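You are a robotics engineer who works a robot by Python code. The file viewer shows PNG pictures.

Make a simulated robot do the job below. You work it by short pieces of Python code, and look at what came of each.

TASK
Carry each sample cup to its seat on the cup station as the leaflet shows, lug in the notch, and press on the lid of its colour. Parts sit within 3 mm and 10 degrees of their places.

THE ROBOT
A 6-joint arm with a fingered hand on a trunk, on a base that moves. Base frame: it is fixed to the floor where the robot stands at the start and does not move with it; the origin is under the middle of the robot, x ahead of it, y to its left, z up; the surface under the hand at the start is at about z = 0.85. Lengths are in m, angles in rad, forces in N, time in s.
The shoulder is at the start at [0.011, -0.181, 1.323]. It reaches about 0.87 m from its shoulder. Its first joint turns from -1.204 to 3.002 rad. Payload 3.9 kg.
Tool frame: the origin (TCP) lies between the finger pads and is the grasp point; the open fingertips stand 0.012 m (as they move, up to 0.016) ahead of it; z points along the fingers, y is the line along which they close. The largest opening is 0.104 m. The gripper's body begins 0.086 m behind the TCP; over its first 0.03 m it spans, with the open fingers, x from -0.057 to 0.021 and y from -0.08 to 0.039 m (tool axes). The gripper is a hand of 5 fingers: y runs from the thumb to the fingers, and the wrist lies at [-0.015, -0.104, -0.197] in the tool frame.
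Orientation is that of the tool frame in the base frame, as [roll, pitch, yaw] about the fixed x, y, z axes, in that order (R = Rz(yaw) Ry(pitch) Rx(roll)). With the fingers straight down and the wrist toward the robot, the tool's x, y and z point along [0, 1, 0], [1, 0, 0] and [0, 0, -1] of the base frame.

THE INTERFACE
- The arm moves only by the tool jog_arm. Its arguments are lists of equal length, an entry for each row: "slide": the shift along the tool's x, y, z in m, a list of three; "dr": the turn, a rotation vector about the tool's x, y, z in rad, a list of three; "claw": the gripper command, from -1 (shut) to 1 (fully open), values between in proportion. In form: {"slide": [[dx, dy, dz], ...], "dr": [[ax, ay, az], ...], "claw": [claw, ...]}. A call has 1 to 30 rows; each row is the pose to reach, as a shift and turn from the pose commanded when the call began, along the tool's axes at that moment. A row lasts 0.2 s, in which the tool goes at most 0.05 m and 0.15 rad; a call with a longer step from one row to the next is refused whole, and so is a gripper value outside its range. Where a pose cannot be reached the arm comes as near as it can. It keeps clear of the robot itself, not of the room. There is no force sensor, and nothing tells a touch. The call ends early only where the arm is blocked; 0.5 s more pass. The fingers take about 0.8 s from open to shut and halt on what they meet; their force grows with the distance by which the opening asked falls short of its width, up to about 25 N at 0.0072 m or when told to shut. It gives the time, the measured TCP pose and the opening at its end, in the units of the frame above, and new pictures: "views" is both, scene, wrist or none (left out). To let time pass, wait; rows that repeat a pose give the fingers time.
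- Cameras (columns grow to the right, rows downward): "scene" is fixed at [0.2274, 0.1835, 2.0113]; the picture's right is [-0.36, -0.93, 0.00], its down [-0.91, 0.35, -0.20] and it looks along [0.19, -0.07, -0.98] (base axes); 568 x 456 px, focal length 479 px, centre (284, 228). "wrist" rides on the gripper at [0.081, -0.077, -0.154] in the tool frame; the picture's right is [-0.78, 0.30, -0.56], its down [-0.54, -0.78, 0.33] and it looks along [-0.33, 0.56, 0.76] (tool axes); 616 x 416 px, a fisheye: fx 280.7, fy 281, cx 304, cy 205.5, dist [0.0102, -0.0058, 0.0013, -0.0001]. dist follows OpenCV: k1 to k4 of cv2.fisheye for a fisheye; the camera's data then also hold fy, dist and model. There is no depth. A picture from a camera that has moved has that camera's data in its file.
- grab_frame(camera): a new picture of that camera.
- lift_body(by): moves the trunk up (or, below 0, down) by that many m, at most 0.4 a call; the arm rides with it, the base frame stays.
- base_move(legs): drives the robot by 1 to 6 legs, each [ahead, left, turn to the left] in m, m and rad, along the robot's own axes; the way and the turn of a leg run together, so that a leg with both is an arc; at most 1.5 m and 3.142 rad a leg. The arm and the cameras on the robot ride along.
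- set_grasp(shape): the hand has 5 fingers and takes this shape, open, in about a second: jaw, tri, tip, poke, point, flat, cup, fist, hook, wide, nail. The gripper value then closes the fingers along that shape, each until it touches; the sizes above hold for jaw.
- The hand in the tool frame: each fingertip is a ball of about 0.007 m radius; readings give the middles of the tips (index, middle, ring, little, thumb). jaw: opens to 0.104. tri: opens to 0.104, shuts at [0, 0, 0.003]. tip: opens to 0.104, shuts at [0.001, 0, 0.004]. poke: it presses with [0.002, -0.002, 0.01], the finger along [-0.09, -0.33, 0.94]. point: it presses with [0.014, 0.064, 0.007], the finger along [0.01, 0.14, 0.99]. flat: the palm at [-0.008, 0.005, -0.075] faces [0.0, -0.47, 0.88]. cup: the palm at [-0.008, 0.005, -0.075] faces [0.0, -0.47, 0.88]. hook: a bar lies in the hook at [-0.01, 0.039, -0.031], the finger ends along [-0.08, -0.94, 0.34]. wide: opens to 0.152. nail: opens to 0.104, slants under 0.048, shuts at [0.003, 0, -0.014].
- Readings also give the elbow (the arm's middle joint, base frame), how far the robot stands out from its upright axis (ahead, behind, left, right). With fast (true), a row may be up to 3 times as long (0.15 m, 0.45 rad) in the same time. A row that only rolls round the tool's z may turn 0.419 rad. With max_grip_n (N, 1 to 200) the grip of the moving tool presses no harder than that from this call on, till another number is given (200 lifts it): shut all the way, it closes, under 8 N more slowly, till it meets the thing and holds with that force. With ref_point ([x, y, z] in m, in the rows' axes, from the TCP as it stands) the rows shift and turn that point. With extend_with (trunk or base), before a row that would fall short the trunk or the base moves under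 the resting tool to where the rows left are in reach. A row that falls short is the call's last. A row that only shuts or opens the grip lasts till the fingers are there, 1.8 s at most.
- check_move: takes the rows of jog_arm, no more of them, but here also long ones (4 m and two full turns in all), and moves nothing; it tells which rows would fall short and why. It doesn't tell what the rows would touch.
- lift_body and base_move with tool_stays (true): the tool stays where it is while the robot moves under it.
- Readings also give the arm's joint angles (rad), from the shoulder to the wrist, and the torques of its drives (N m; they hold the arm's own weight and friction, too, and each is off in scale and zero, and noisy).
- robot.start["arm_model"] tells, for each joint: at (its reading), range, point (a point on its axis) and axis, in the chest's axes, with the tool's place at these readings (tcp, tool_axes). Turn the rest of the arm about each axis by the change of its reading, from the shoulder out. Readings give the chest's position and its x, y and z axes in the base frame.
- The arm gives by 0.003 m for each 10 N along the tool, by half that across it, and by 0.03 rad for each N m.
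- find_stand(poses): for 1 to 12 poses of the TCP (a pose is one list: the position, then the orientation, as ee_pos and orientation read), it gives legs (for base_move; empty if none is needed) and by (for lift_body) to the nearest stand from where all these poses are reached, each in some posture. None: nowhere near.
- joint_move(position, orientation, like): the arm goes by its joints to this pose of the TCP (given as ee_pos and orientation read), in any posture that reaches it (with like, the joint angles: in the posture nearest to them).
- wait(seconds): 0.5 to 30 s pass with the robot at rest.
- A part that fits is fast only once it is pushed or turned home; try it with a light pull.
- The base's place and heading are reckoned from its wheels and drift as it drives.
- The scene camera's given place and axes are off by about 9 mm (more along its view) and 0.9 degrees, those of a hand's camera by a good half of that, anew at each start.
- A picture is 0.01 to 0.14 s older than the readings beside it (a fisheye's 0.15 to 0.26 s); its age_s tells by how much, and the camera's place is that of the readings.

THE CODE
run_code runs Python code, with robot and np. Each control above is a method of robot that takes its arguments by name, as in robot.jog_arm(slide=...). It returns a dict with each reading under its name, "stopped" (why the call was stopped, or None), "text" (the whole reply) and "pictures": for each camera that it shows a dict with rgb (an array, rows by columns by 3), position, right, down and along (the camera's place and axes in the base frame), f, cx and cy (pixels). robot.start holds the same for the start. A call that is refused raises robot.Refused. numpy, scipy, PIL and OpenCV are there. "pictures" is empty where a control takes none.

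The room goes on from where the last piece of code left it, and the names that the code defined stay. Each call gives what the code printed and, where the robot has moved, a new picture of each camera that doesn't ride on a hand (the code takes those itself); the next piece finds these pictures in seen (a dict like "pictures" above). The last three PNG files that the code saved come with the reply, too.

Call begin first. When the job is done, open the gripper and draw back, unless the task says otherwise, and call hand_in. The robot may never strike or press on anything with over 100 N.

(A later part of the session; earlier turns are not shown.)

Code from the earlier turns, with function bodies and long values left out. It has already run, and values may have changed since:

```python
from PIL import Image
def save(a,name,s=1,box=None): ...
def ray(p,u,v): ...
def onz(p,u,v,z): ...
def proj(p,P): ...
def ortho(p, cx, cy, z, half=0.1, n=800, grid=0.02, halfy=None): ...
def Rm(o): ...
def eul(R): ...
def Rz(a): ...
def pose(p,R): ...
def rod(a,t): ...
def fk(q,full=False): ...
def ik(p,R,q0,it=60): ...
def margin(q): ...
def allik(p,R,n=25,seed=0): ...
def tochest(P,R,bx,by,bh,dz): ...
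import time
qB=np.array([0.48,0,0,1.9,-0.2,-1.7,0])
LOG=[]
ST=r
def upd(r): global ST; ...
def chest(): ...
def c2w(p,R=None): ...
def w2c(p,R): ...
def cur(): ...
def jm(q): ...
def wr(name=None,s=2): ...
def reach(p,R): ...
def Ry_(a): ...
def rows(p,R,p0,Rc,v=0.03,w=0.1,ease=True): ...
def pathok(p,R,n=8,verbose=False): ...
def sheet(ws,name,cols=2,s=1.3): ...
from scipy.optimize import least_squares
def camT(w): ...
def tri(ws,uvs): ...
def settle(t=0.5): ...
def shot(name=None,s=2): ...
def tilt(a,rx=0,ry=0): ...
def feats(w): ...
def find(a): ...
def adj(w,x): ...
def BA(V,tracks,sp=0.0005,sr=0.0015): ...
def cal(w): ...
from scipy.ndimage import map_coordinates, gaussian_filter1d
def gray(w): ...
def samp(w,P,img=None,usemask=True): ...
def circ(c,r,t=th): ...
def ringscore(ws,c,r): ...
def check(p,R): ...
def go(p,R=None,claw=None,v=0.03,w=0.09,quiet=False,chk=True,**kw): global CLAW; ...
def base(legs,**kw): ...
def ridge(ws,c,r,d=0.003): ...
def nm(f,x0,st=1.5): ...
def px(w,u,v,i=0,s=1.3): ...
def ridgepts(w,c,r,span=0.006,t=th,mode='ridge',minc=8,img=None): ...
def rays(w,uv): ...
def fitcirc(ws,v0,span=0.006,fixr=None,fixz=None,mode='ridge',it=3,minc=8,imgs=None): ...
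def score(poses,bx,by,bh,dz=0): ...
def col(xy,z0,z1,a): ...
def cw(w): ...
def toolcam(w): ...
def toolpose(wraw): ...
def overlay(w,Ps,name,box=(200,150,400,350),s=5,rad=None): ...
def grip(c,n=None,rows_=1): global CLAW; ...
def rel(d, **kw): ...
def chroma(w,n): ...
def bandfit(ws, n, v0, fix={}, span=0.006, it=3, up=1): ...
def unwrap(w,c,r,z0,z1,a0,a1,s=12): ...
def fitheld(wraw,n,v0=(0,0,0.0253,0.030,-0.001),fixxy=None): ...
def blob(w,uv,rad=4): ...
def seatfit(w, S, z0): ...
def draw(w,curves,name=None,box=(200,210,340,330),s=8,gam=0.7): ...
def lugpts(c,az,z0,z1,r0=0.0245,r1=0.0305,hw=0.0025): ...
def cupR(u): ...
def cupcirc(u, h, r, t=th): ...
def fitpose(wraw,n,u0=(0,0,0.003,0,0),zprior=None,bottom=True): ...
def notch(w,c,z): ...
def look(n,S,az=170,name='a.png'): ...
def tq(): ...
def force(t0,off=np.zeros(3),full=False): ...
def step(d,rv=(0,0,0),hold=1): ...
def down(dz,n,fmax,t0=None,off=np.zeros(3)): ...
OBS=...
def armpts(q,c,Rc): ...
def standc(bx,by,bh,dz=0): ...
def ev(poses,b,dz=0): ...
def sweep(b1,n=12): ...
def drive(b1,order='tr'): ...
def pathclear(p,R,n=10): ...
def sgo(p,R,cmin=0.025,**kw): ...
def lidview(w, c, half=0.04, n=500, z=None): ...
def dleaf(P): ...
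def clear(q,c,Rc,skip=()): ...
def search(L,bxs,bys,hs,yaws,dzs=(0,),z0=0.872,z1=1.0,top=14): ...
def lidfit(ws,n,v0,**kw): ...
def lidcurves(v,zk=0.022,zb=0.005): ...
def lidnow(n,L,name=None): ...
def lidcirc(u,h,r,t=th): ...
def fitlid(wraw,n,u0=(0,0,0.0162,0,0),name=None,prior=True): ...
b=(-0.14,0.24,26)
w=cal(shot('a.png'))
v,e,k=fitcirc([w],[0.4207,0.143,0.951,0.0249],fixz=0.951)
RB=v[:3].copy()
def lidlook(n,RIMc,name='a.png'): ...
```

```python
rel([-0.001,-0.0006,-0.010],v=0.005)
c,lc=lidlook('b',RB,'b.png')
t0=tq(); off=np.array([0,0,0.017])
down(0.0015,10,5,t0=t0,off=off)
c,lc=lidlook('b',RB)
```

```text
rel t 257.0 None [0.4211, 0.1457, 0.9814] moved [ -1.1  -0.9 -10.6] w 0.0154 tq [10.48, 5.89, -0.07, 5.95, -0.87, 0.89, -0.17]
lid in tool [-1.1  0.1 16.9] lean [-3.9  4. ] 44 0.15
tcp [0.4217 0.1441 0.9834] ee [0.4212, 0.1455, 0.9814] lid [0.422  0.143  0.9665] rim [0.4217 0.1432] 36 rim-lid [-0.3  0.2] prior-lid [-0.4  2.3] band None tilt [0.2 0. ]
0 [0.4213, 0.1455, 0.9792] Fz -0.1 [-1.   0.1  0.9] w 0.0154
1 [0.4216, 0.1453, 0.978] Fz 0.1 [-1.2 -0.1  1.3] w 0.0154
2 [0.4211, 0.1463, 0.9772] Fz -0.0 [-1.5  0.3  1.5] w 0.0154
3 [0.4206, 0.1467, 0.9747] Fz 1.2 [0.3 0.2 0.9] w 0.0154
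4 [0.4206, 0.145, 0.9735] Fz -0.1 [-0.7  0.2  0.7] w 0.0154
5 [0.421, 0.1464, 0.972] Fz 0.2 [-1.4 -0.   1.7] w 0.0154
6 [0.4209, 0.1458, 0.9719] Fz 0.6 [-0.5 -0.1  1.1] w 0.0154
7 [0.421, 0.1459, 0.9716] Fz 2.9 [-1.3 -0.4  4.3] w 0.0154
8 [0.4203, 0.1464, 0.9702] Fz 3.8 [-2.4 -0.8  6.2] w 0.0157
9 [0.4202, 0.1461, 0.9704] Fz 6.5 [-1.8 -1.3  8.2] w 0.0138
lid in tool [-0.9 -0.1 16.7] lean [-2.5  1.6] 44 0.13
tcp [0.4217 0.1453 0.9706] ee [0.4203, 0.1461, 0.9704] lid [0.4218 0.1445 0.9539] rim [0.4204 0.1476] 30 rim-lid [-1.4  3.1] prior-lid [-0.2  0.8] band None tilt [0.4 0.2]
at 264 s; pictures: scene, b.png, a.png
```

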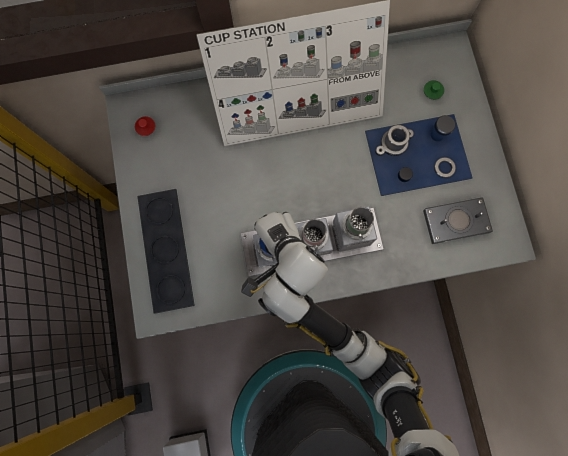

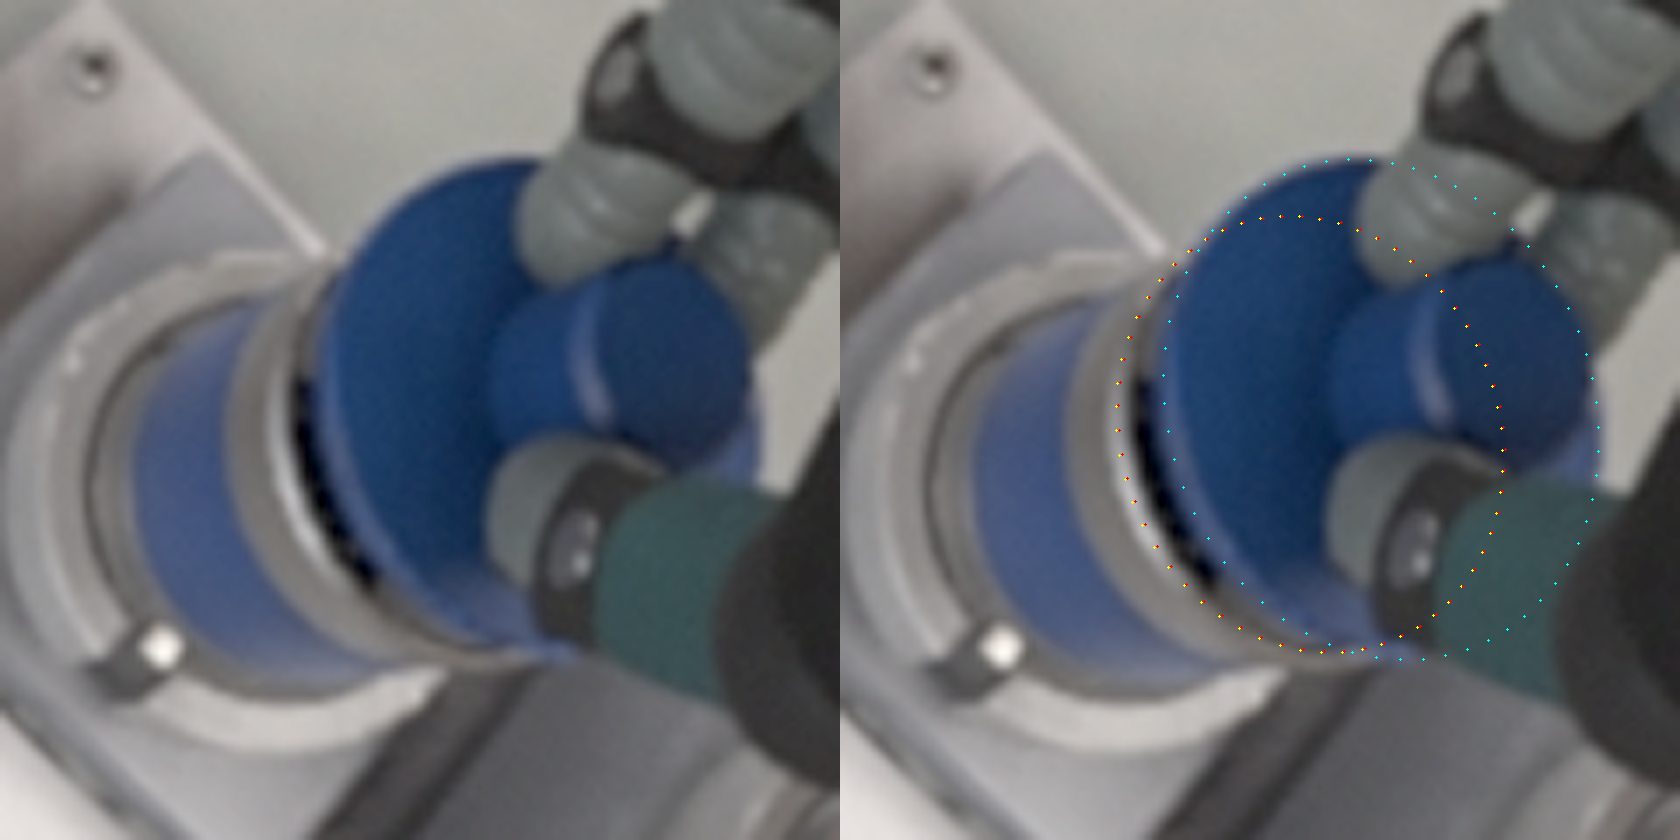

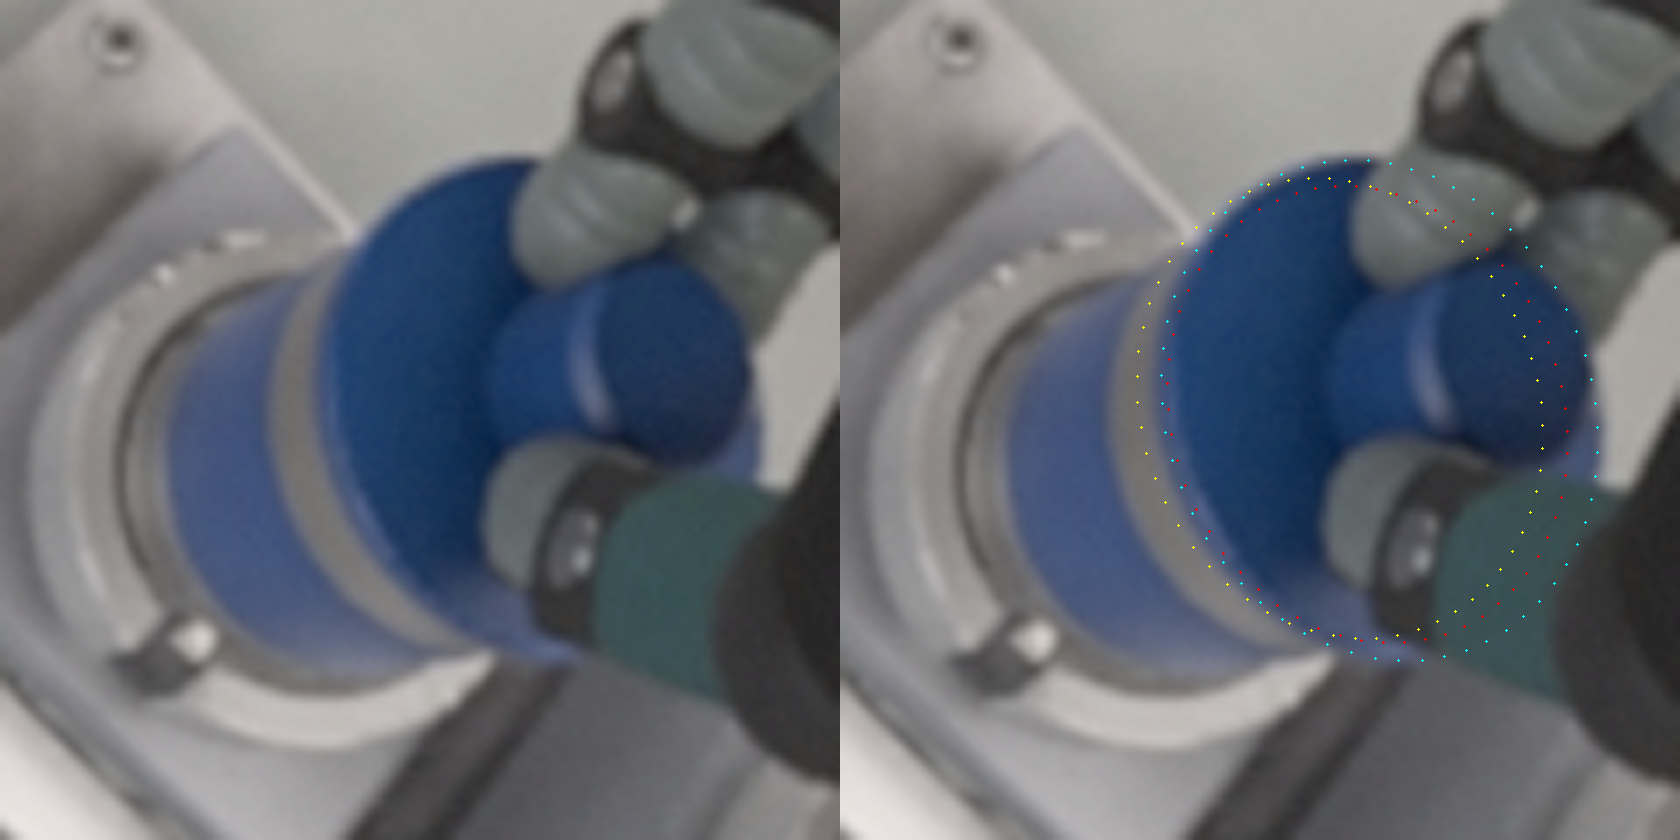

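```python
def bandtool(wraw,n):
    # where the cup's band is in the tool frame along z, with xy held near the lid's axis
    v,e,k=bandfit([toolcam(wraw)],n,[0,0,0.0253,0.066,0.035],fix=[lambda u:(u[2]-0.0253)*30,lambda u:(u[0]+0.0008)*20,lambda u:(u[1])*20],span=0.003,up=-1)
    return (v*1000).round(1),k
for i in range(9):
    r=step([0,0,-0.0015],hold=3); f=force(t0,off); w_=wr()
    print(i,r['ee_pos'],'Fz %.1f'%f,force(t0,off,True).round(1),'w',r['width'],[t_[2] for t_ in (r['fingertips'][0],r['fingertips'][1],r['fingertips'][4])],bandtool(w_,'b')[0][3:]); fitlid(w_,'b')
    if f>22 or r['stopped']: break
c,lc=lidlook('b',RB)
```

```text
0 [0.4204, 0.1461, 0.97] Fz 9.2 [-1.8 -0.5 11. ] w 0.0137 [0.0037, 0.0042, 0.0035] [64.6 33.3]
lid in tool [-1.1  0.  16.8] lean [-3.6  1.9] 44 0.13
1 [0.4201, 0.1456, 0.9702] Fz 9.4 [-2.6 -0.3 12.1] w 0.0146 [0.0041, 0.0035, 0.003] [64.6 33.4]
lid in tool [-1.1 -0.4 16.6] lean [-2.8  2.1] 44 0.14
2 [0.42, 0.1456, 0.9699] Fz 11.0 [-2. -1. 13.] w 0.0145 [0.0041, 0.0035, 0.003] [64.4 32.9]
lid in tool [-1.2 -0.2 16.5] lean [-3.1  1.9] 44 0.14
3 [0.4212, 0.1457, 0.9702] Fz 13.5 [-4.4 -1.1 18. ] w 0.0146 [0.0041, 0.0026, 0.003] [64.1 32.9]
lid in tool [-1.4  0.  16.5] lean [-3.9  2.8] 44 0.12
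4 [0.4207, 0.1463, 0.9685] Fz 13.7 [-3.5 -0.6 17.3] w 0.0152 [0.0041, 0.0032, 0.003] [64.1 32.4]
lid in tool [-1.7  0.3 16.4] lean [-5.5  3.2] 44 0.04
5 [0.4203, 0.1463, 0.9681] Fz 15.9 [-3.   0.1 19. ] w 0.0156 [0.0041, 0.0028, 0.0024] [61.9 34.3]
lid in tool [-2.   0.9 15.6] lean [-4.2  3.5] 42 0.15
6 [0.4205, 0.1465, 0.9681] Fz 17.3 [-3.1 -1.1 20.5] w 0.0163 [0.0041, 0.0024, 0.0024] [62.2 34.2]
lid in tool [-2.1  0.6 15.8] lean [-4.  3.] 42 0.04
7 [0.4208, 0.1464, 0.968] Fz 19.3 [-5.9  0.4 25.5] w 0.0168 [0.0041, 0.0024, 0.0017] [62.4 34.8]
lid in tool [-2.   0.4 16. ] lean [-3.2  3.1] 42 0.12
8 [0.4218, 0.1459, 0.9673] Fz 21.3 [-5.3  0.3 26.9] w 0.0169 [0.0041, 0.0024, 0.0017] [62.5 35.3]
lid in tool [-2.1  0.4 16. ] lean [-3.2  3.1] 42 0.07
lid in tool [-2.1  0.5 15.9] lean [-4.   3.4] 42 0.14
tcp [0.421  0.1466 0.9687] ee [0.4218, 0.1459, 0.9673] lid [0.4219 0.1446 0.9527] rim [0.4201 0.1483] 32 rim-lid [-1.9  3.7] prior-lid [-0.3  0.7] band None tilt [0.6 0.3]
at 271 s; pictures: scene, a.png
```

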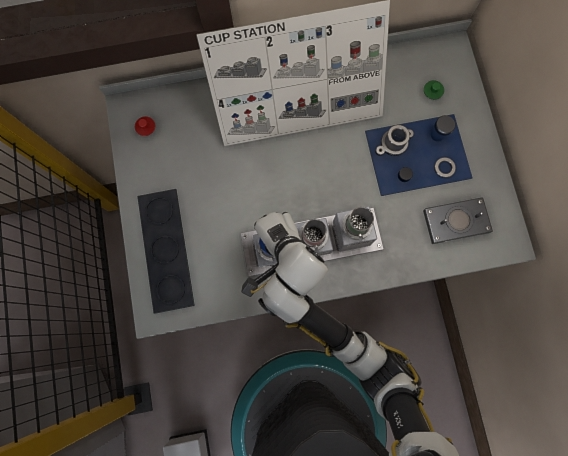

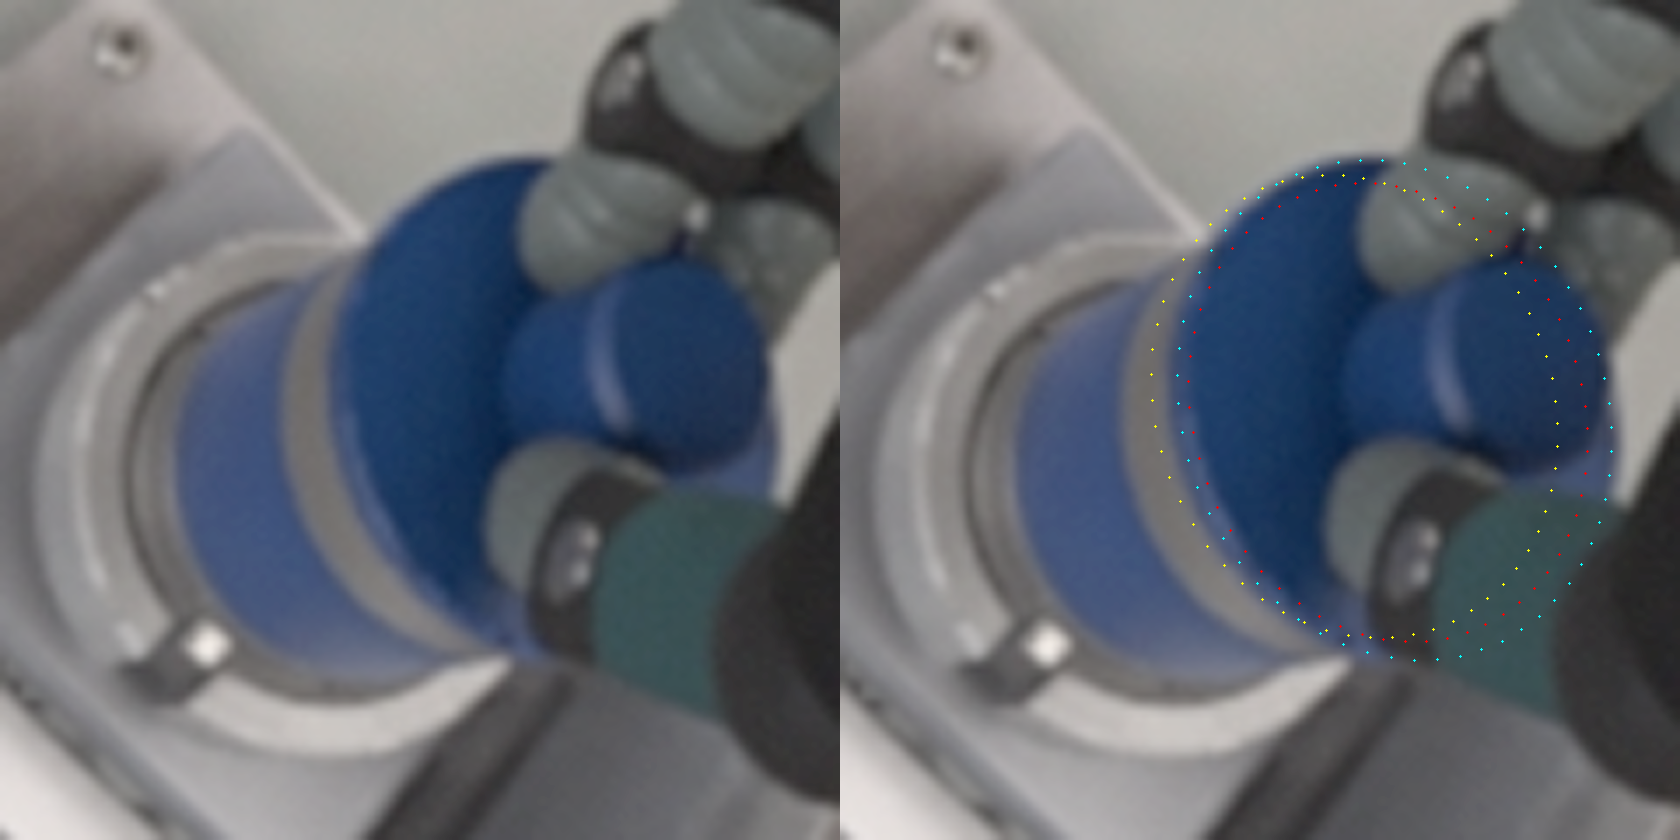

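```python
ims=[]; b=(215,200,335,320)
for i,d in enumerate((0.006,0.006,0.004,0.002,0.002,0.002,0.002)):
    r=step([0,0,d],hold=3); f=force(t0,off); w_=wr()
    print(i,r['ee_pos'],'Fz %.1f'%f,force(t0,off,True).round(1),'w',r['width'])
    if i in (2,4,6): ims.append(draw(w_|dict(),[],box=b,s=5))
Image.fromarray(np.hstack(ims)).save('a.png')
```

```text
0 [0.4218, 0.1458, 0.9675] Fz 13.3 [-2.9  0.7 16.5] w 0.0168
1 [0.4217, 0.1464, 0.9677] Fz 7.6 [0.8 0.5 6.7] w 0.0159
2 [0.4208, 0.1446, 0.9689] Fz 1.4 [-1.6  0.8  3.2] w 0.0158
3 [0.4214, 0.1453, 0.969] Fz -1.0 [ 1.3 -0.1 -2.4] w 0.0151
4 [0.4211, 0.1448, 0.9712] Fz -1.8 [ 1.2 -0.3 -3. ] w 0.0151
5 [0.4213, 0.1449, 0.975] Fz -1.4 [ 0.3  0.2 -1.7] w 0.0151
6 [0.4209, 0.1434, 0.9762] Fz -1.3 [-0.3 -0.2 -1.1] w 0.015
at 276 s; pictures: scene, a.png
```

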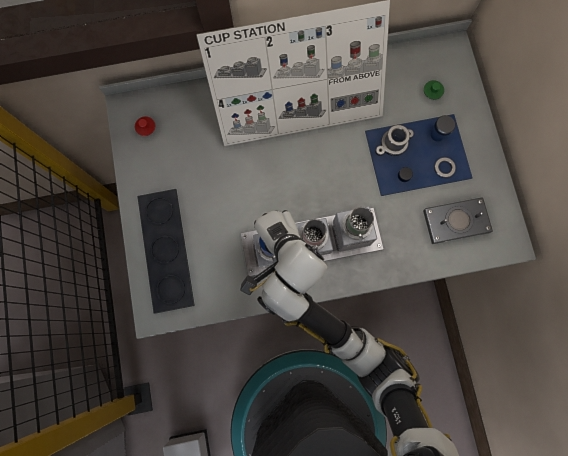

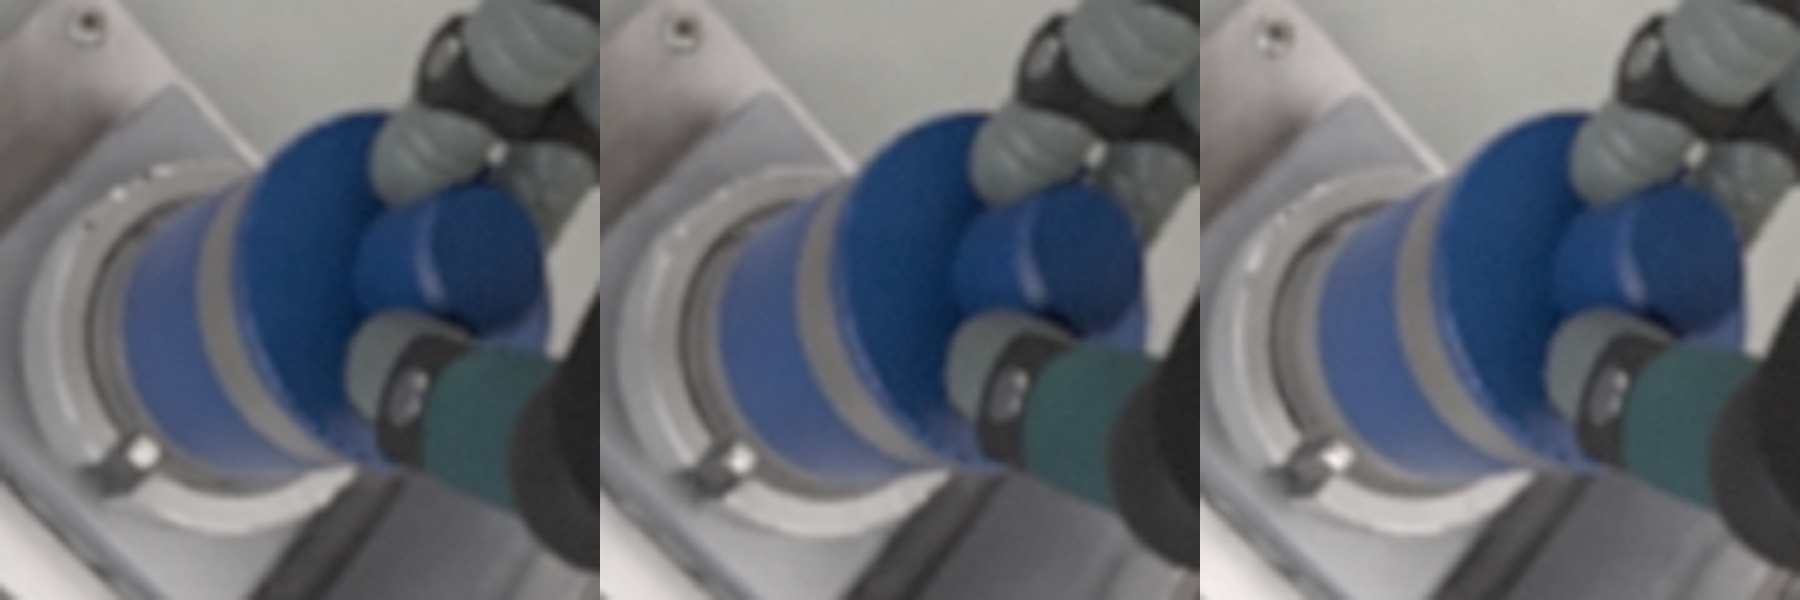

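```python
down(0.002,10,10,t0=t0,off=off)
step([0,0,0.004],hold=3); print(force(t0,off),ST['ee_pos'])
step([0,0,0.002],hold=3); print(force(t0,off),ST['ee_pos'])
grip(cw(0.028)); grip(cw(0.045))
rel([0,0,0.07],v=0.015)
OBS['blue']=(0.4215,0.145,0.975,0.028)
w=cal(shot('a.png')); print(lidfit([w],'b',[0.4215,0.145,0.954,0.027],fixr=0.027))
t=time.time()
o2=search([0.841,0.3365],(0.03,0.08,0.13),(0.2,0.25,0.29),range(20,71,10),(-20,0,20,40,60),dzs=(0,-0.08,-0.16),z0=0.875,z1=0.98,top=25); print(time.time()-t)
```

```text
0 [0.4213, 0.1459, 0.9742] Fz -1.9 [-0.8  0.  -1.1] w 0.0149
1 [0.4215, 0.1458, 0.9707] Fz -1.6 [-1.1 -0.2 -0.5] w 0.0149
2 [0.4217, 0.1446, 0.9705] Fz -1.4 [-1.2  0.2 -0.1] w 0.0149
3 [0.4214, 0.1456, 0.97] Fz 1.2 [-1.1 -0.1  2.4] w 0.0149
4 [0.4204, 0.1461, 0.9684] Fz 3.1 [-2.2  0.4  5.4] w 0.015
5 [0.4204, 0.1455, 0.9696] Fz 4.6 [-3.5  1.3  8.5] w 0.015
6 [0.4205, 0.1457, 0.9691] Fz 8.3 [-2.6  0.6 11.2] w 0.0151
7 [0.4205, 0.1458, 0.9691] Fz 10.4 [-3.4 -0.1 14. ] w 0.0154
5.00878611293052 [0.4207, 0.1455, 0.9693]
2.983728808174072 [0.4206, 0.1457, 0.9696]
grip 282.8 None w 0.0293 [[0.0077, 0.0229, 0.0039], [-0.009, 0.02, 0.0031], [-0.0249, -0.0073, -0.056], [-0.0365, -0.0076, -0.0619], [0.001, -0.0231, 0.0029]] [0.4207, 0.1451, 0.9671]
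grip 283.8 None w 0.0458 [[0.0086, 0.0315, 0.004], [-0.0085, 0.0289, 0.0029], [-0.0247, -0.0064, -0.0548], [-0.0365, -0.0076, -0.0619], [0.0006, -0.0312, 0.0026]] [0.4202, 0.1459, 0.9668]
rel t 285.9 None [0.4204, 0.146, 1.0372] moved [ 0.2  0.1 70.4] w 0.0451 tq [10.82, 6.62, -0.02, 6.14, -0.78, 0.72, -0.12]
(array([0.42057681, 0.14467462, 0.95584844, 0.027     ]), np.float64(0.18), [60])
(0.064, (0.13, 0.25, 60), 20, 0, (0.75, (0.064, 'fore', 'red')))
(0.063, (0.13, 0.29, 60), 0, 0, (0.73, (0.063, 'upper', 'blue')))
(0.056, (0.08, 0.2, 60), 40, 0, (0.36, (0.056, 'w2', 'leaflet')))
(0.056, (0.08, 0.25, 50), 40, 0, (0.26, (0.056, 'w2', 'leaflet')))
(0.056, (0.08, 0.29, 50), 40, 0, (0.34, (0.056, 'w2', 'leaflet')))
(0.056, (0.13, 0.2, 60), 40, 0, (0.65, (0.056, 'w2', 'leaflet')))
(0.056, (0.13, 0.25, 60), 40, 0, (0.74, (0.056, 'w2', 'leaflet')))
(0.056, (0.13, 0.29, 30), 40, 0, (0.24, (0.056, 'fore', 'blue')))
(0.048, (0.13, 0.2, 40), 40, 0, (0.25, (0.048, 'upper', 'blue')))
(0.047, (0.08, 0.2, 60), 20, 0, (0.38, (0.047, 'fore', 'blue')))
(0.047, (0.13, 0.29, 40), -20, 0, (0.29, (0.047, 'upper', 'blue')))
(0.046, (0.08, 0.25, 50), 0, 0, (0.23, (0.046, 'fore', 'blue')))
(0.046, (0.13, 0.2, 60), 20, 0, (0.65, (0.046, 'upper', 'red')))
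(0.046, (0.13, 0.2, 60), 40, -0.08, (0.78, (0.046, 'upper', 'red')))
(0.046, (0.13, 0.29, 50), 40, 0, (0.65, (0.046, 'upper', 'blue')))
(0.045, (0.13, 0.29, 30), 20, 0, (0.23, (0.045, 'fore', 'blue')))
(0.043, (0.08, 0.25, 50), 20, 0, (0.3, (0.043, 'upper', 'blue')))
(0.042, (0.08, 0.2, 60), 0, 0, (0.3, (0.042, 'fore', 'blue')))
(0.04, (0.08, 0.29, 50), 20, 0, (0.39, (0.04, 'upper', 'blue')))
(0.04, (0.13, 0.25, 60), 0, 0, (0.57, (0.04, 'upper', 'blue')))
(0.04, (0.13, 0.29, 30), 0, 0, (0.16, (0.055, 'upper', 'blue')))
(0.039, (0.08, 0.29, 50), 0, 0, (0.34, (0.039, 'upper', 'blue')))
(0.039, (0.13, 0.2, 40), 20, 0, (0.25, (0.039, 'fore', 'blue')))
(0.0375, (0.08, 0.29, 40), 20, 0, (0.15, (0.063, 'fore', 'blue')))
(0.0375, (0.13, 0.25, 30), 20, 0, (0.15, (0.056, 'fore', 'blue')))
13.486348628997803
at 286 s; pictures: scene, a.png
```

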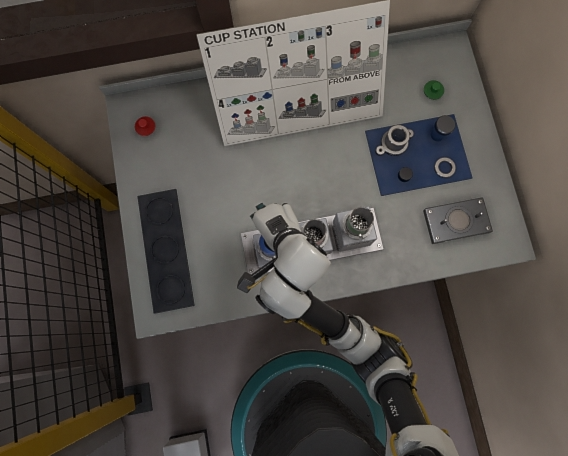

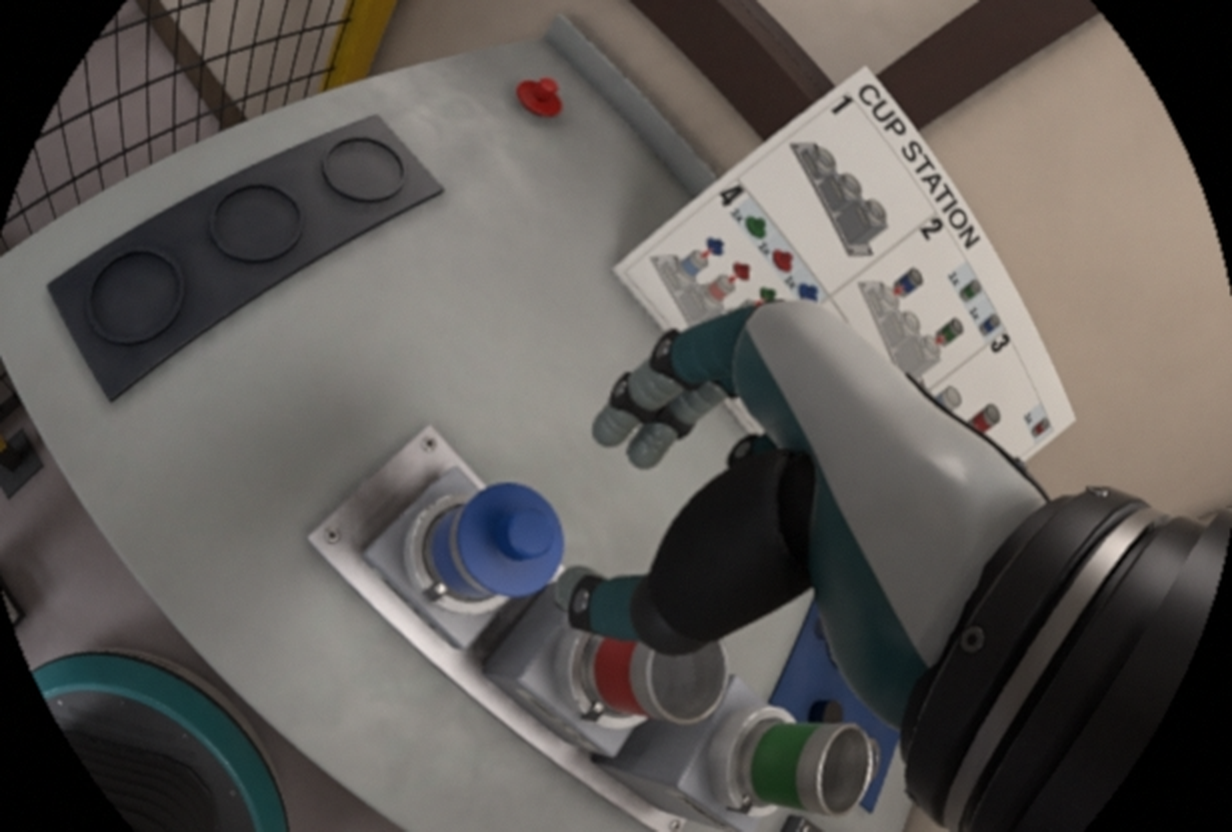

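```python
def score(poses,bx,by,bh,dz=0):
    m=9; q=qB; qs=[]
    for P,a in poses:
        q=ik(*tochest(P,Ry_(a) if np.isscalar(a) else a,bx,by,np.radians(bh),dz),q,30)
        if q is None: return -1,None
        m=min(m,margin(q),q[1]+0.1,q[3]-0.4); qs.append(q)
    return m,qs
LR=np.array([0.841,0.3365,0.86])
out=[]
for nf in (-0.02,0.0,0.02):
  for by in (0.24,0.29):
    bx=(nf+0.174*by)/0.985
    for h in range(35,76,5):
      for a in (0,15,30):
        for dz in (0,-0.05,-0.1):
          e=ev(col(LR,0.875,0.95,a),(bx,by,h),dz)
          if e and e[0]>0.1: out.append((nf,round(bx,3),by,h,a,dz,e))
for nf in (-0.02,0.0,0.02):
    for o in sorted([o for o in out if o[0]==nf],key=lambda o:-min(o[-1][1][0],o[-1][0]/5))[:6]: print(o)
ims=[]
for w_ in LOG:
    if 'st' in w_ and abs(w_['st']['time_s']-149)<0.6: ims.append(w_); print(w_['st']['robot x, y, heading'],w_['position'])
im=ortho(cal(ims[0]),0.05,0.15,0.85,0.3,700,0.05)
Image.fromarray(im).save('a.png')
```

```text
(-0.02, 0.022, 0.24, 75, 0, 0, (0.59, (0.099, 'fore', 'blue')))
(-0.02, 0.031, 0.29, 70, 0, 0, (0.68, (0.098, 'fore', 'blue')))
(-0.02, 0.022, 0.24, 70, 15, 0, (0.54, (0.088, 'fore', 'blue')))
(-0.02, 0.031, 0.29, 65, 15, 0, (0.62, (0.085, 'fore', 'blue')))
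(-0.02, 0.022, 0.24, 70, 0, 0, (0.5, (0.08, 'fore', 'blue')))
(-0.02, 0.022, 0.24, 65, 15, 0, (0.43, (0.079, 'fore', 'blue')))
(0.0, 0.042, 0.24, 70, 15, 0, (0.69, (0.09, 'fore', 'blue')))
(0.0, 0.051, 0.29, 65, 15, 0, (0.76, (0.088, 'fore', 'blue')))
(0.0, 0.042, 0.24, 70, 0, 0, (0.66, (0.078, 'upper', 'blue')))
(0.0, 0.051, 0.29, 65, 0, 0, (0.74, (0.074, 'upper', 'blue')))
(0.0, 0.042, 0.24, 60, 30, 0, (0.49, (0.073, 'w2', 'leaflet')))
(0.0, 0.042, 0.24, 65, 30, 0, (0.59, (0.073, 'w2', 'leaflet')))
(0.02, 0.063, 0.24, 70, 15, 0, (0.71, (0.099, 'w2', 'leaflet')))
(0.02, 0.072, 0.29, 65, 15, 0, (0.67, (0.098, 'fore', 'blue')))
(0.02, 0.063, 0.24, 70, 0, 0, (0.79, (0.084, 'fore', 'blue')))
(0.02, 0.072, 0.29, 65, 0, 0, (0.86, (0.08, 'upper', 'blue')))
(0.02, 0.063, 0.24, 65, 30, 0, (0.74, (0.073, 'w2', 'leaflet')))
(0.02, 0.072, 0.29, 60, 30, 0, (0.8, (0.073, 'w2', 'leaflet')))
[-0.0986, 0.1982, 0.132] [ 0.2781 -0.0814  1.2058]
at 286 s; pictures: a.png
```

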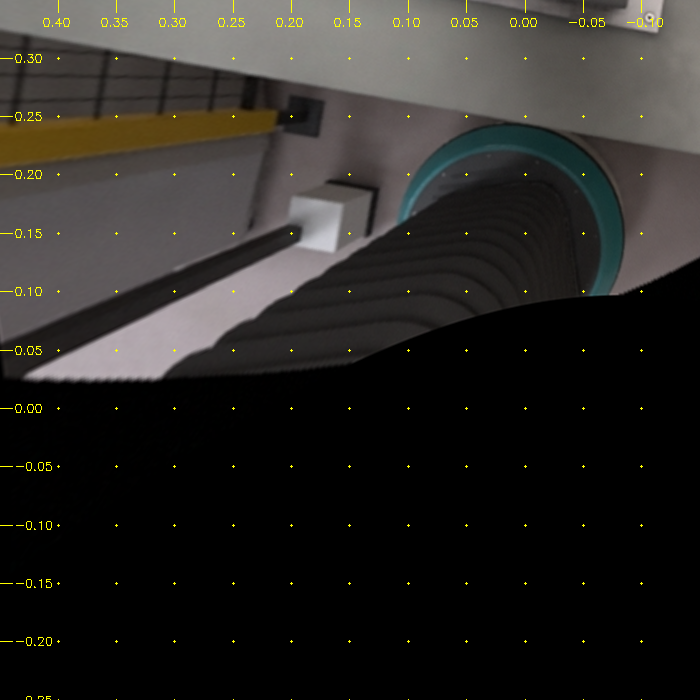

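```python
sgo([0.46,0.14,1.09],Ry_(0))
b=(0.02,0.27,70); print(ev(col(LR,0.875,1.0,8),b),sweep(b))
drive(b,'rt')
sgo([0.70,0.42,1.07],Ry_(20))
w=cal(shot('b.png'))
```

```text
clear (0.139, 'palm', 'red')
t 287.8 pos [0.4619, 0.1401, 1.0894] err [ 1.9  0.1 -0.6] deg [0.11 0.02 0.3 ] w 0.0451 q [0.487, 0.332, 0.0, 1.979, 0.065, -1.869, 0.426]
None ((0.079, 'fore', 'blue'), array([0.521, 0.616, 1.095]))
base [0.0237, 0.2639, 1.197] None [0.5311, 0.5996, 1.0897] [0.552, 0.309, 0.284, 0.419]
clear None
Traceback (most recent call last):
  File "code76", line 5, in <module>
    sgo([0.70,0.42,1.07],Ry_(20))
    ~~~^^^^^^^^^^^^^^^^^^^^^^^^^^
  File "code51", line 12, in sgo
    return go(p,R,**kw)
  File "code18", line 13, in go
    if not t.startswith('every row'): raise Exception('check: '+t)
                                      ^^^^^^^^^^^^^^^^^^^^^^^^^^^^
Exception: check: would fall short: row 5, 6, 7 (row 5: the arm can't take that pose from this posture; short by 0.02 m and 0.035 rad; the last pose is in reach with the trunk moved by -0.3 m; with extend_with the robot looks for a place from which the rows are in reach)
fingertips at the last pose, as now bent (base frame): [[0.726, 0.438, 1.065], [0.732, 0.421, 1.065], [0.703, 0.393, 1.124], [0.706, 0.382, 1.131], [0.672, 0.409, 1.066]]
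at 292 s; pictures: scene
```

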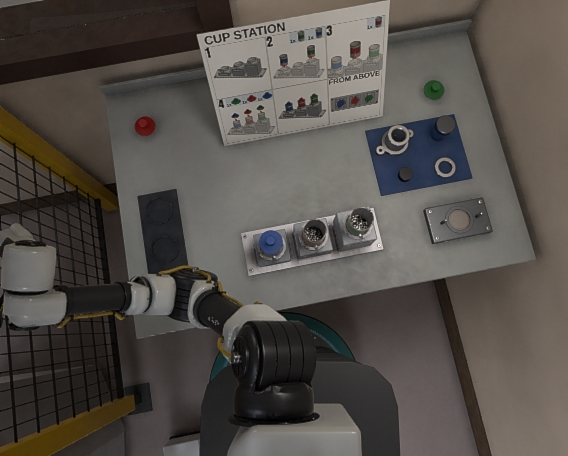

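```python
for h in (68.6,64,60):
  print('h',h,[ (z,a,ev([([*LR[:2],z],a)],(0.0237,0.264,h))) for z in (0.875,0.95,1.0) for a in (10,25)])
for z,a in ((0.96,10),(0.96,30),(1.03,30)):
    print(z,a,'y 0.6..0.3')
    for x_ in (0.85,0.8,0.75,0.7,0.65,0.6,0.55):
        row=[]
        for y_ in (0.6,0.55,0.5,0.45,0.4,0.35,0.3):
            q=ik(*w2c([x_,y_,z],Ry_(a)),qB,40); row.append('  -  ' if q is None else '%5.2f'%q[1])
        print(x_,' '.join(row))
```

```text
h 68.6 [(0.875, 10, (0.57, (0.086, 'fore', 'blue'))), (0.875, 25, (0.56, (0.081, 'w2', 'leaflet'))), (0.95, 10, (0.83, (0.123, 'palm', 'leaflet'))), (0.95, 25, (0.82, (0.106, 'w2', 'leaflet'))), (1.0, 10, (0.89, (0.133, 'palm', 'leaflet'))), (1.0, 25, None)]
h 64 [(0.875, 10, (0.48, (0.076, 'fore', 'blue'))), (0.875, 25, (0.47, (0.081, 'w2', 'leaflet'))), (0.95, 10, (0.74, (0.1, 'fore', 'blue'))), (0.95, 25, (0.74, (0.106, 'w2', 'leaflet'))), (1.0, 10, (0.85, (0.125, 'upper', 'blue'))), (1.0, 25, (0.25, (0.121, 'palm', 'leaflet')))]
h 60 [(0.875, 10, (0.38, (0.078, 'upper', 'blue'))), (0.875, 25, (0.37, (0.081, 'w2', 'leaflet'))), (0.95, 10, (0.66, (0.086, 'upper', 'blue'))), (0.95, 25, (0.66, (0.096, 'upper', 'blue'))), (1.0, 10, (0.77, (0.102, 'fore', 'blue'))), (1.0, 25, (0.77, (0.114, 'upper', 'blue')))]
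0.96 10 y 0.6..0.3
0.85   -     -    0.66  0.78  0.91  1.88  1.34
0.8   -    0.57  0.68  0.83  1.02  1.53   -  
0.75  0.45  0.56  0.69  0.87  1.15   -     -  
0.7  0.41  0.52  0.67  0.88   -     -     -  
0.65  0.35  0.46  0.62  0.86   -     -     -  
0.6  0.27  0.37  0.52  0.76   -     -     -  
0.55  0.16  0.25  0.38  0.59  1.20   -     -  
0.96 30 y 0.6..0.3
0.85   -     -    0.72  0.85  0.99  1.17  1.63
0.8  0.53  0.64  0.77  0.93  1.81   -     -  
0.75  0.53  0.65  0.80  1.01   -     -     -  
0.7  0.50  0.63  0.81  1.10   -     -     -  
0.65  0.45  0.59  0.79  1.17   -     -     -  
0.6  0.36  0.50  0.71  1.14   -     -     -  
0.55  0.25  0.38  0.57  0.94   -     -     -  
1.03 30 y 0.6..0.3
0.85   -    0.65  0.78  0.93  1.94   -     -  
0.8  0.57  0.69  0.84  1.05   -     -     -  
0.75  0.57  0.71  0.90  1.24   -     -     -  
0.7  0.54  0.70  0.94   -     -     -     -  
0.65  0.49  0.66  0.95   -     -     -     -  
0.6  0.40  0.57  0.88   -     -     -     -  
0.55  0.28  0.43  0.71   -     -     -     -
at 292 s; pictures: none, as the robot has not moved
```

```python
base([[0,0,np.radians(62)-ST['robot x, y, heading'][2]]])
sgo([0.72,0.50,1.02],Ry_(35))
sgo([0.82,0.40,0.96],Ry_(15))
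w=cal(shot('b.png')); v,e,k=lidfit([w],'r',[*LR,0.027],fixz=0.86); print(v,e,k); LR[:2]=v[:2]
sgo([*LR[:2],0.935],Ry_(12),v=0.02)
v,p,k=lidnow('r',LR); save(LOG[-1]['rgb'],'a.png',2)
```

```text
base [0.0211, 0.2693, 1.086] None [0.5664, 0.539, 1.0888] [0.553, 0.315, 0.284, 0.419]
clear (0.053, 'fore', 'blue')
t 295.5 pos [0.7214, 0.5006, 1.0193] err [ 1.4  0.6 -0.7] deg [ 0.19  0.02 -0.04] w 0.0451 q [0.464, 0.661, 0.0, 1.527, 0.38, -1.401, 0.41]
clear (0.067, 'upper', 'blue')
t 297.7 pos [0.82, 0.3992, 0.9617] err [ 0.  -0.8  1.7] deg [-0.12  0.24  0.25] w 0.0451 q [0.456, 0.773, 0.0, 1.154, 0.346, -1.159, 0.579]
[0.83998877 0.33186669 0.86       0.03159832] 0.1 [13]
clear (0.083, 'fore', 'blue')
t 299.7 pos [0.8386, 0.332, 0.9354] err [-1.4  0.1  0.4] deg [ 0.03 -0.15 -0.07] w 0.0451 q [0.304, 0.888, 0.0, 1.119, 0.463, -1.025, 0.637]
lid [0.8426 0.3336 0.86   0.0271] 0.17 [60] tcp [0.839  0.3306 0.9358] lid-tcp mm [3.6 3.1]
at 300 s; pictures: scene, b.png, a.png
```

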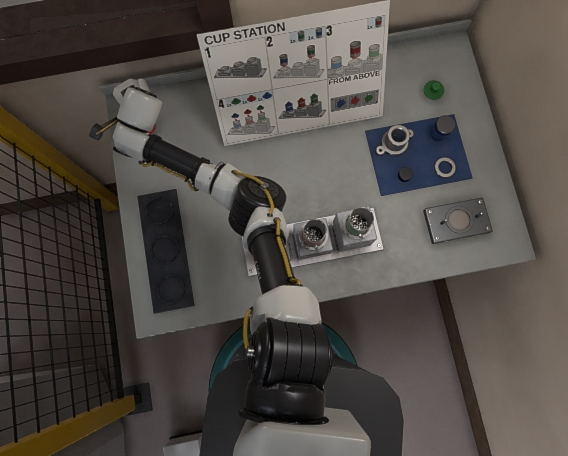

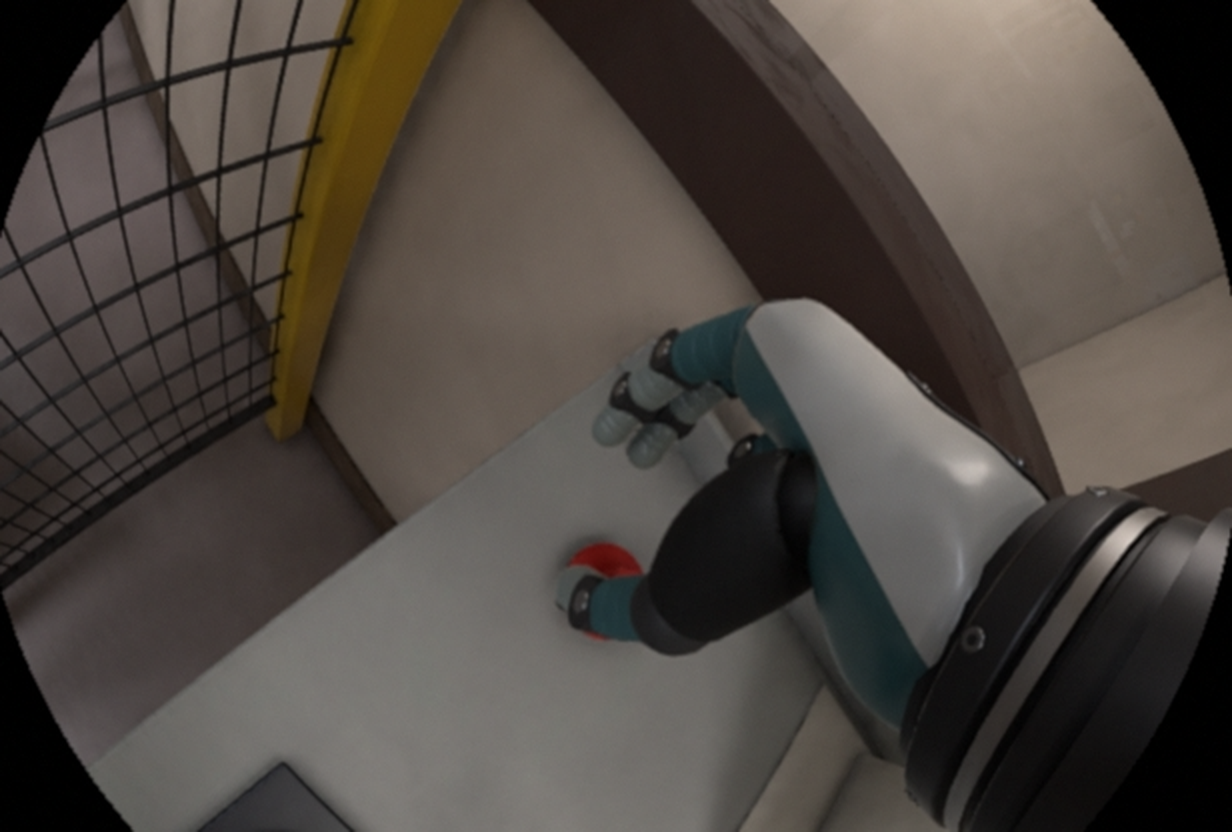

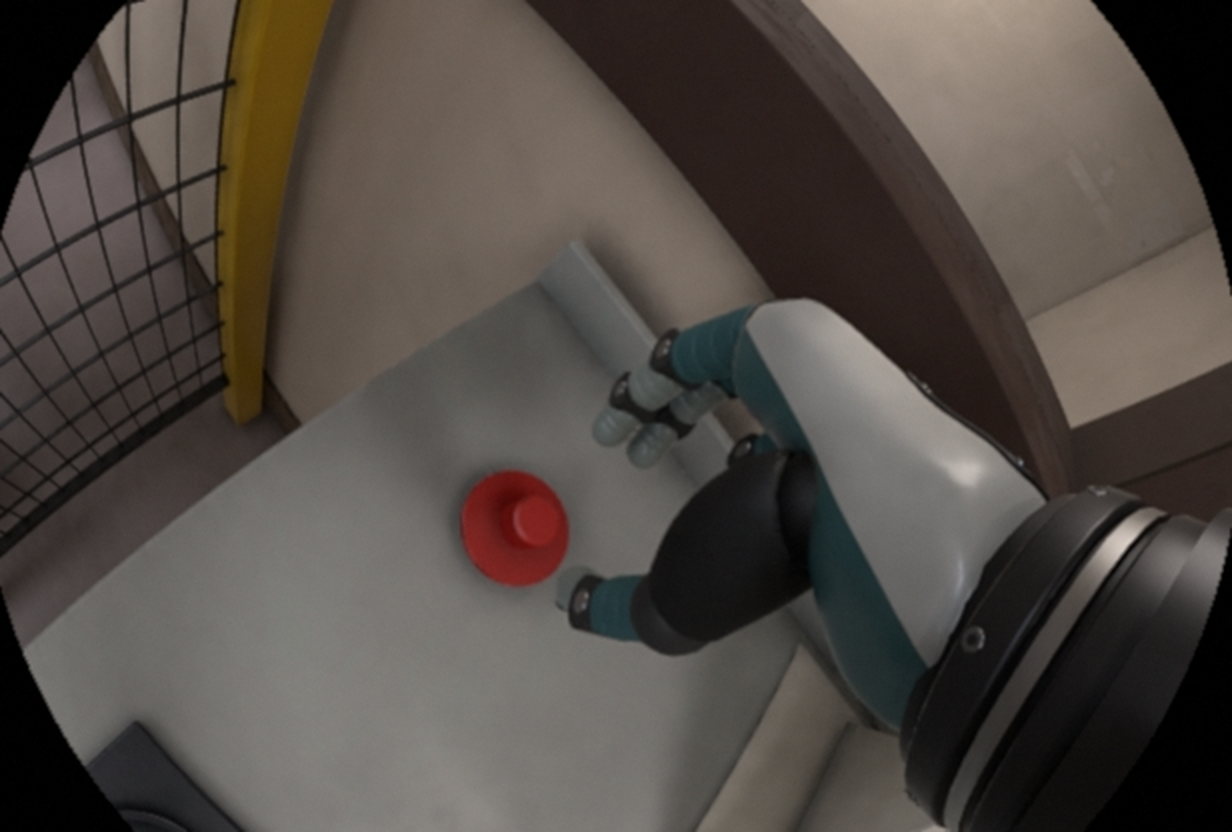

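```python
LR[:2]=v[:2]
def picklid(n,L,yaw):
    sgo([*L[:2],0.90],Ry_(yaw),v=0.012)
    v,p,k=lidnow(n,L,'b.png'); assert k>25 and np.linalg.norm(v[:2]-L[:2])<0.006,'lid moved'
    d=v[:2]-p[:2]; z=(p[2]+ST['ee_pos'][2])/2
    rel([d[0],d[1],-0.012],v=0.006); settle(); t0=tq()
    rel([0,0,0.8768-(z-0.012)],v=0.005)
    v,p,k=lidnow(n,L,'a.png'); print('F',force(t0),ST['ee_pos']); return v,p
v,p=picklid('r',LR,12)
```

```text
clear (0.079, 'fore', 'blue')
t 301.9 pos [0.8427, 0.3322, 0.8995] err [ 0.1 -1.4 -0.5] deg [-0.08 -0.17 -0.07] w 0.0451 q [0.36, 0.819, 0.0, 0.981, 0.412, -0.934, 0.583]
lid [0.8434 0.3348 0.86   0.0272] 0.18 [56] tcp [0.8428 0.3326 0.9007] lid-tcp mm [0.6 2.1]
rel t 303.8 None [0.8436, 0.3334, 0.8869] moved [  0.9   1.3 -12.6] w 0.0451 tq [12.23, 14.17, -0.2, 5.37, -1.06, 0.78, -0.13]
rel t 305.6 None [0.8439, 0.3364, 0.8769] moved [  0.3   2.7 -10.1] w 0.0451 tq [11.65, 14.69, -0.41, 5.73, -1.09, 0.78, -0.07]
lid [0.8426 0.3347 0.86   0.0275] 0.16 [38] tcp [0.8438 0.3353 0.8781] lid-tcp mm [-1.2 -0.6]
F -0.7264215928636504 [0.8439, 0.3361, 0.8769]
at 306 s; pictures: scene, b.png, a.png
```

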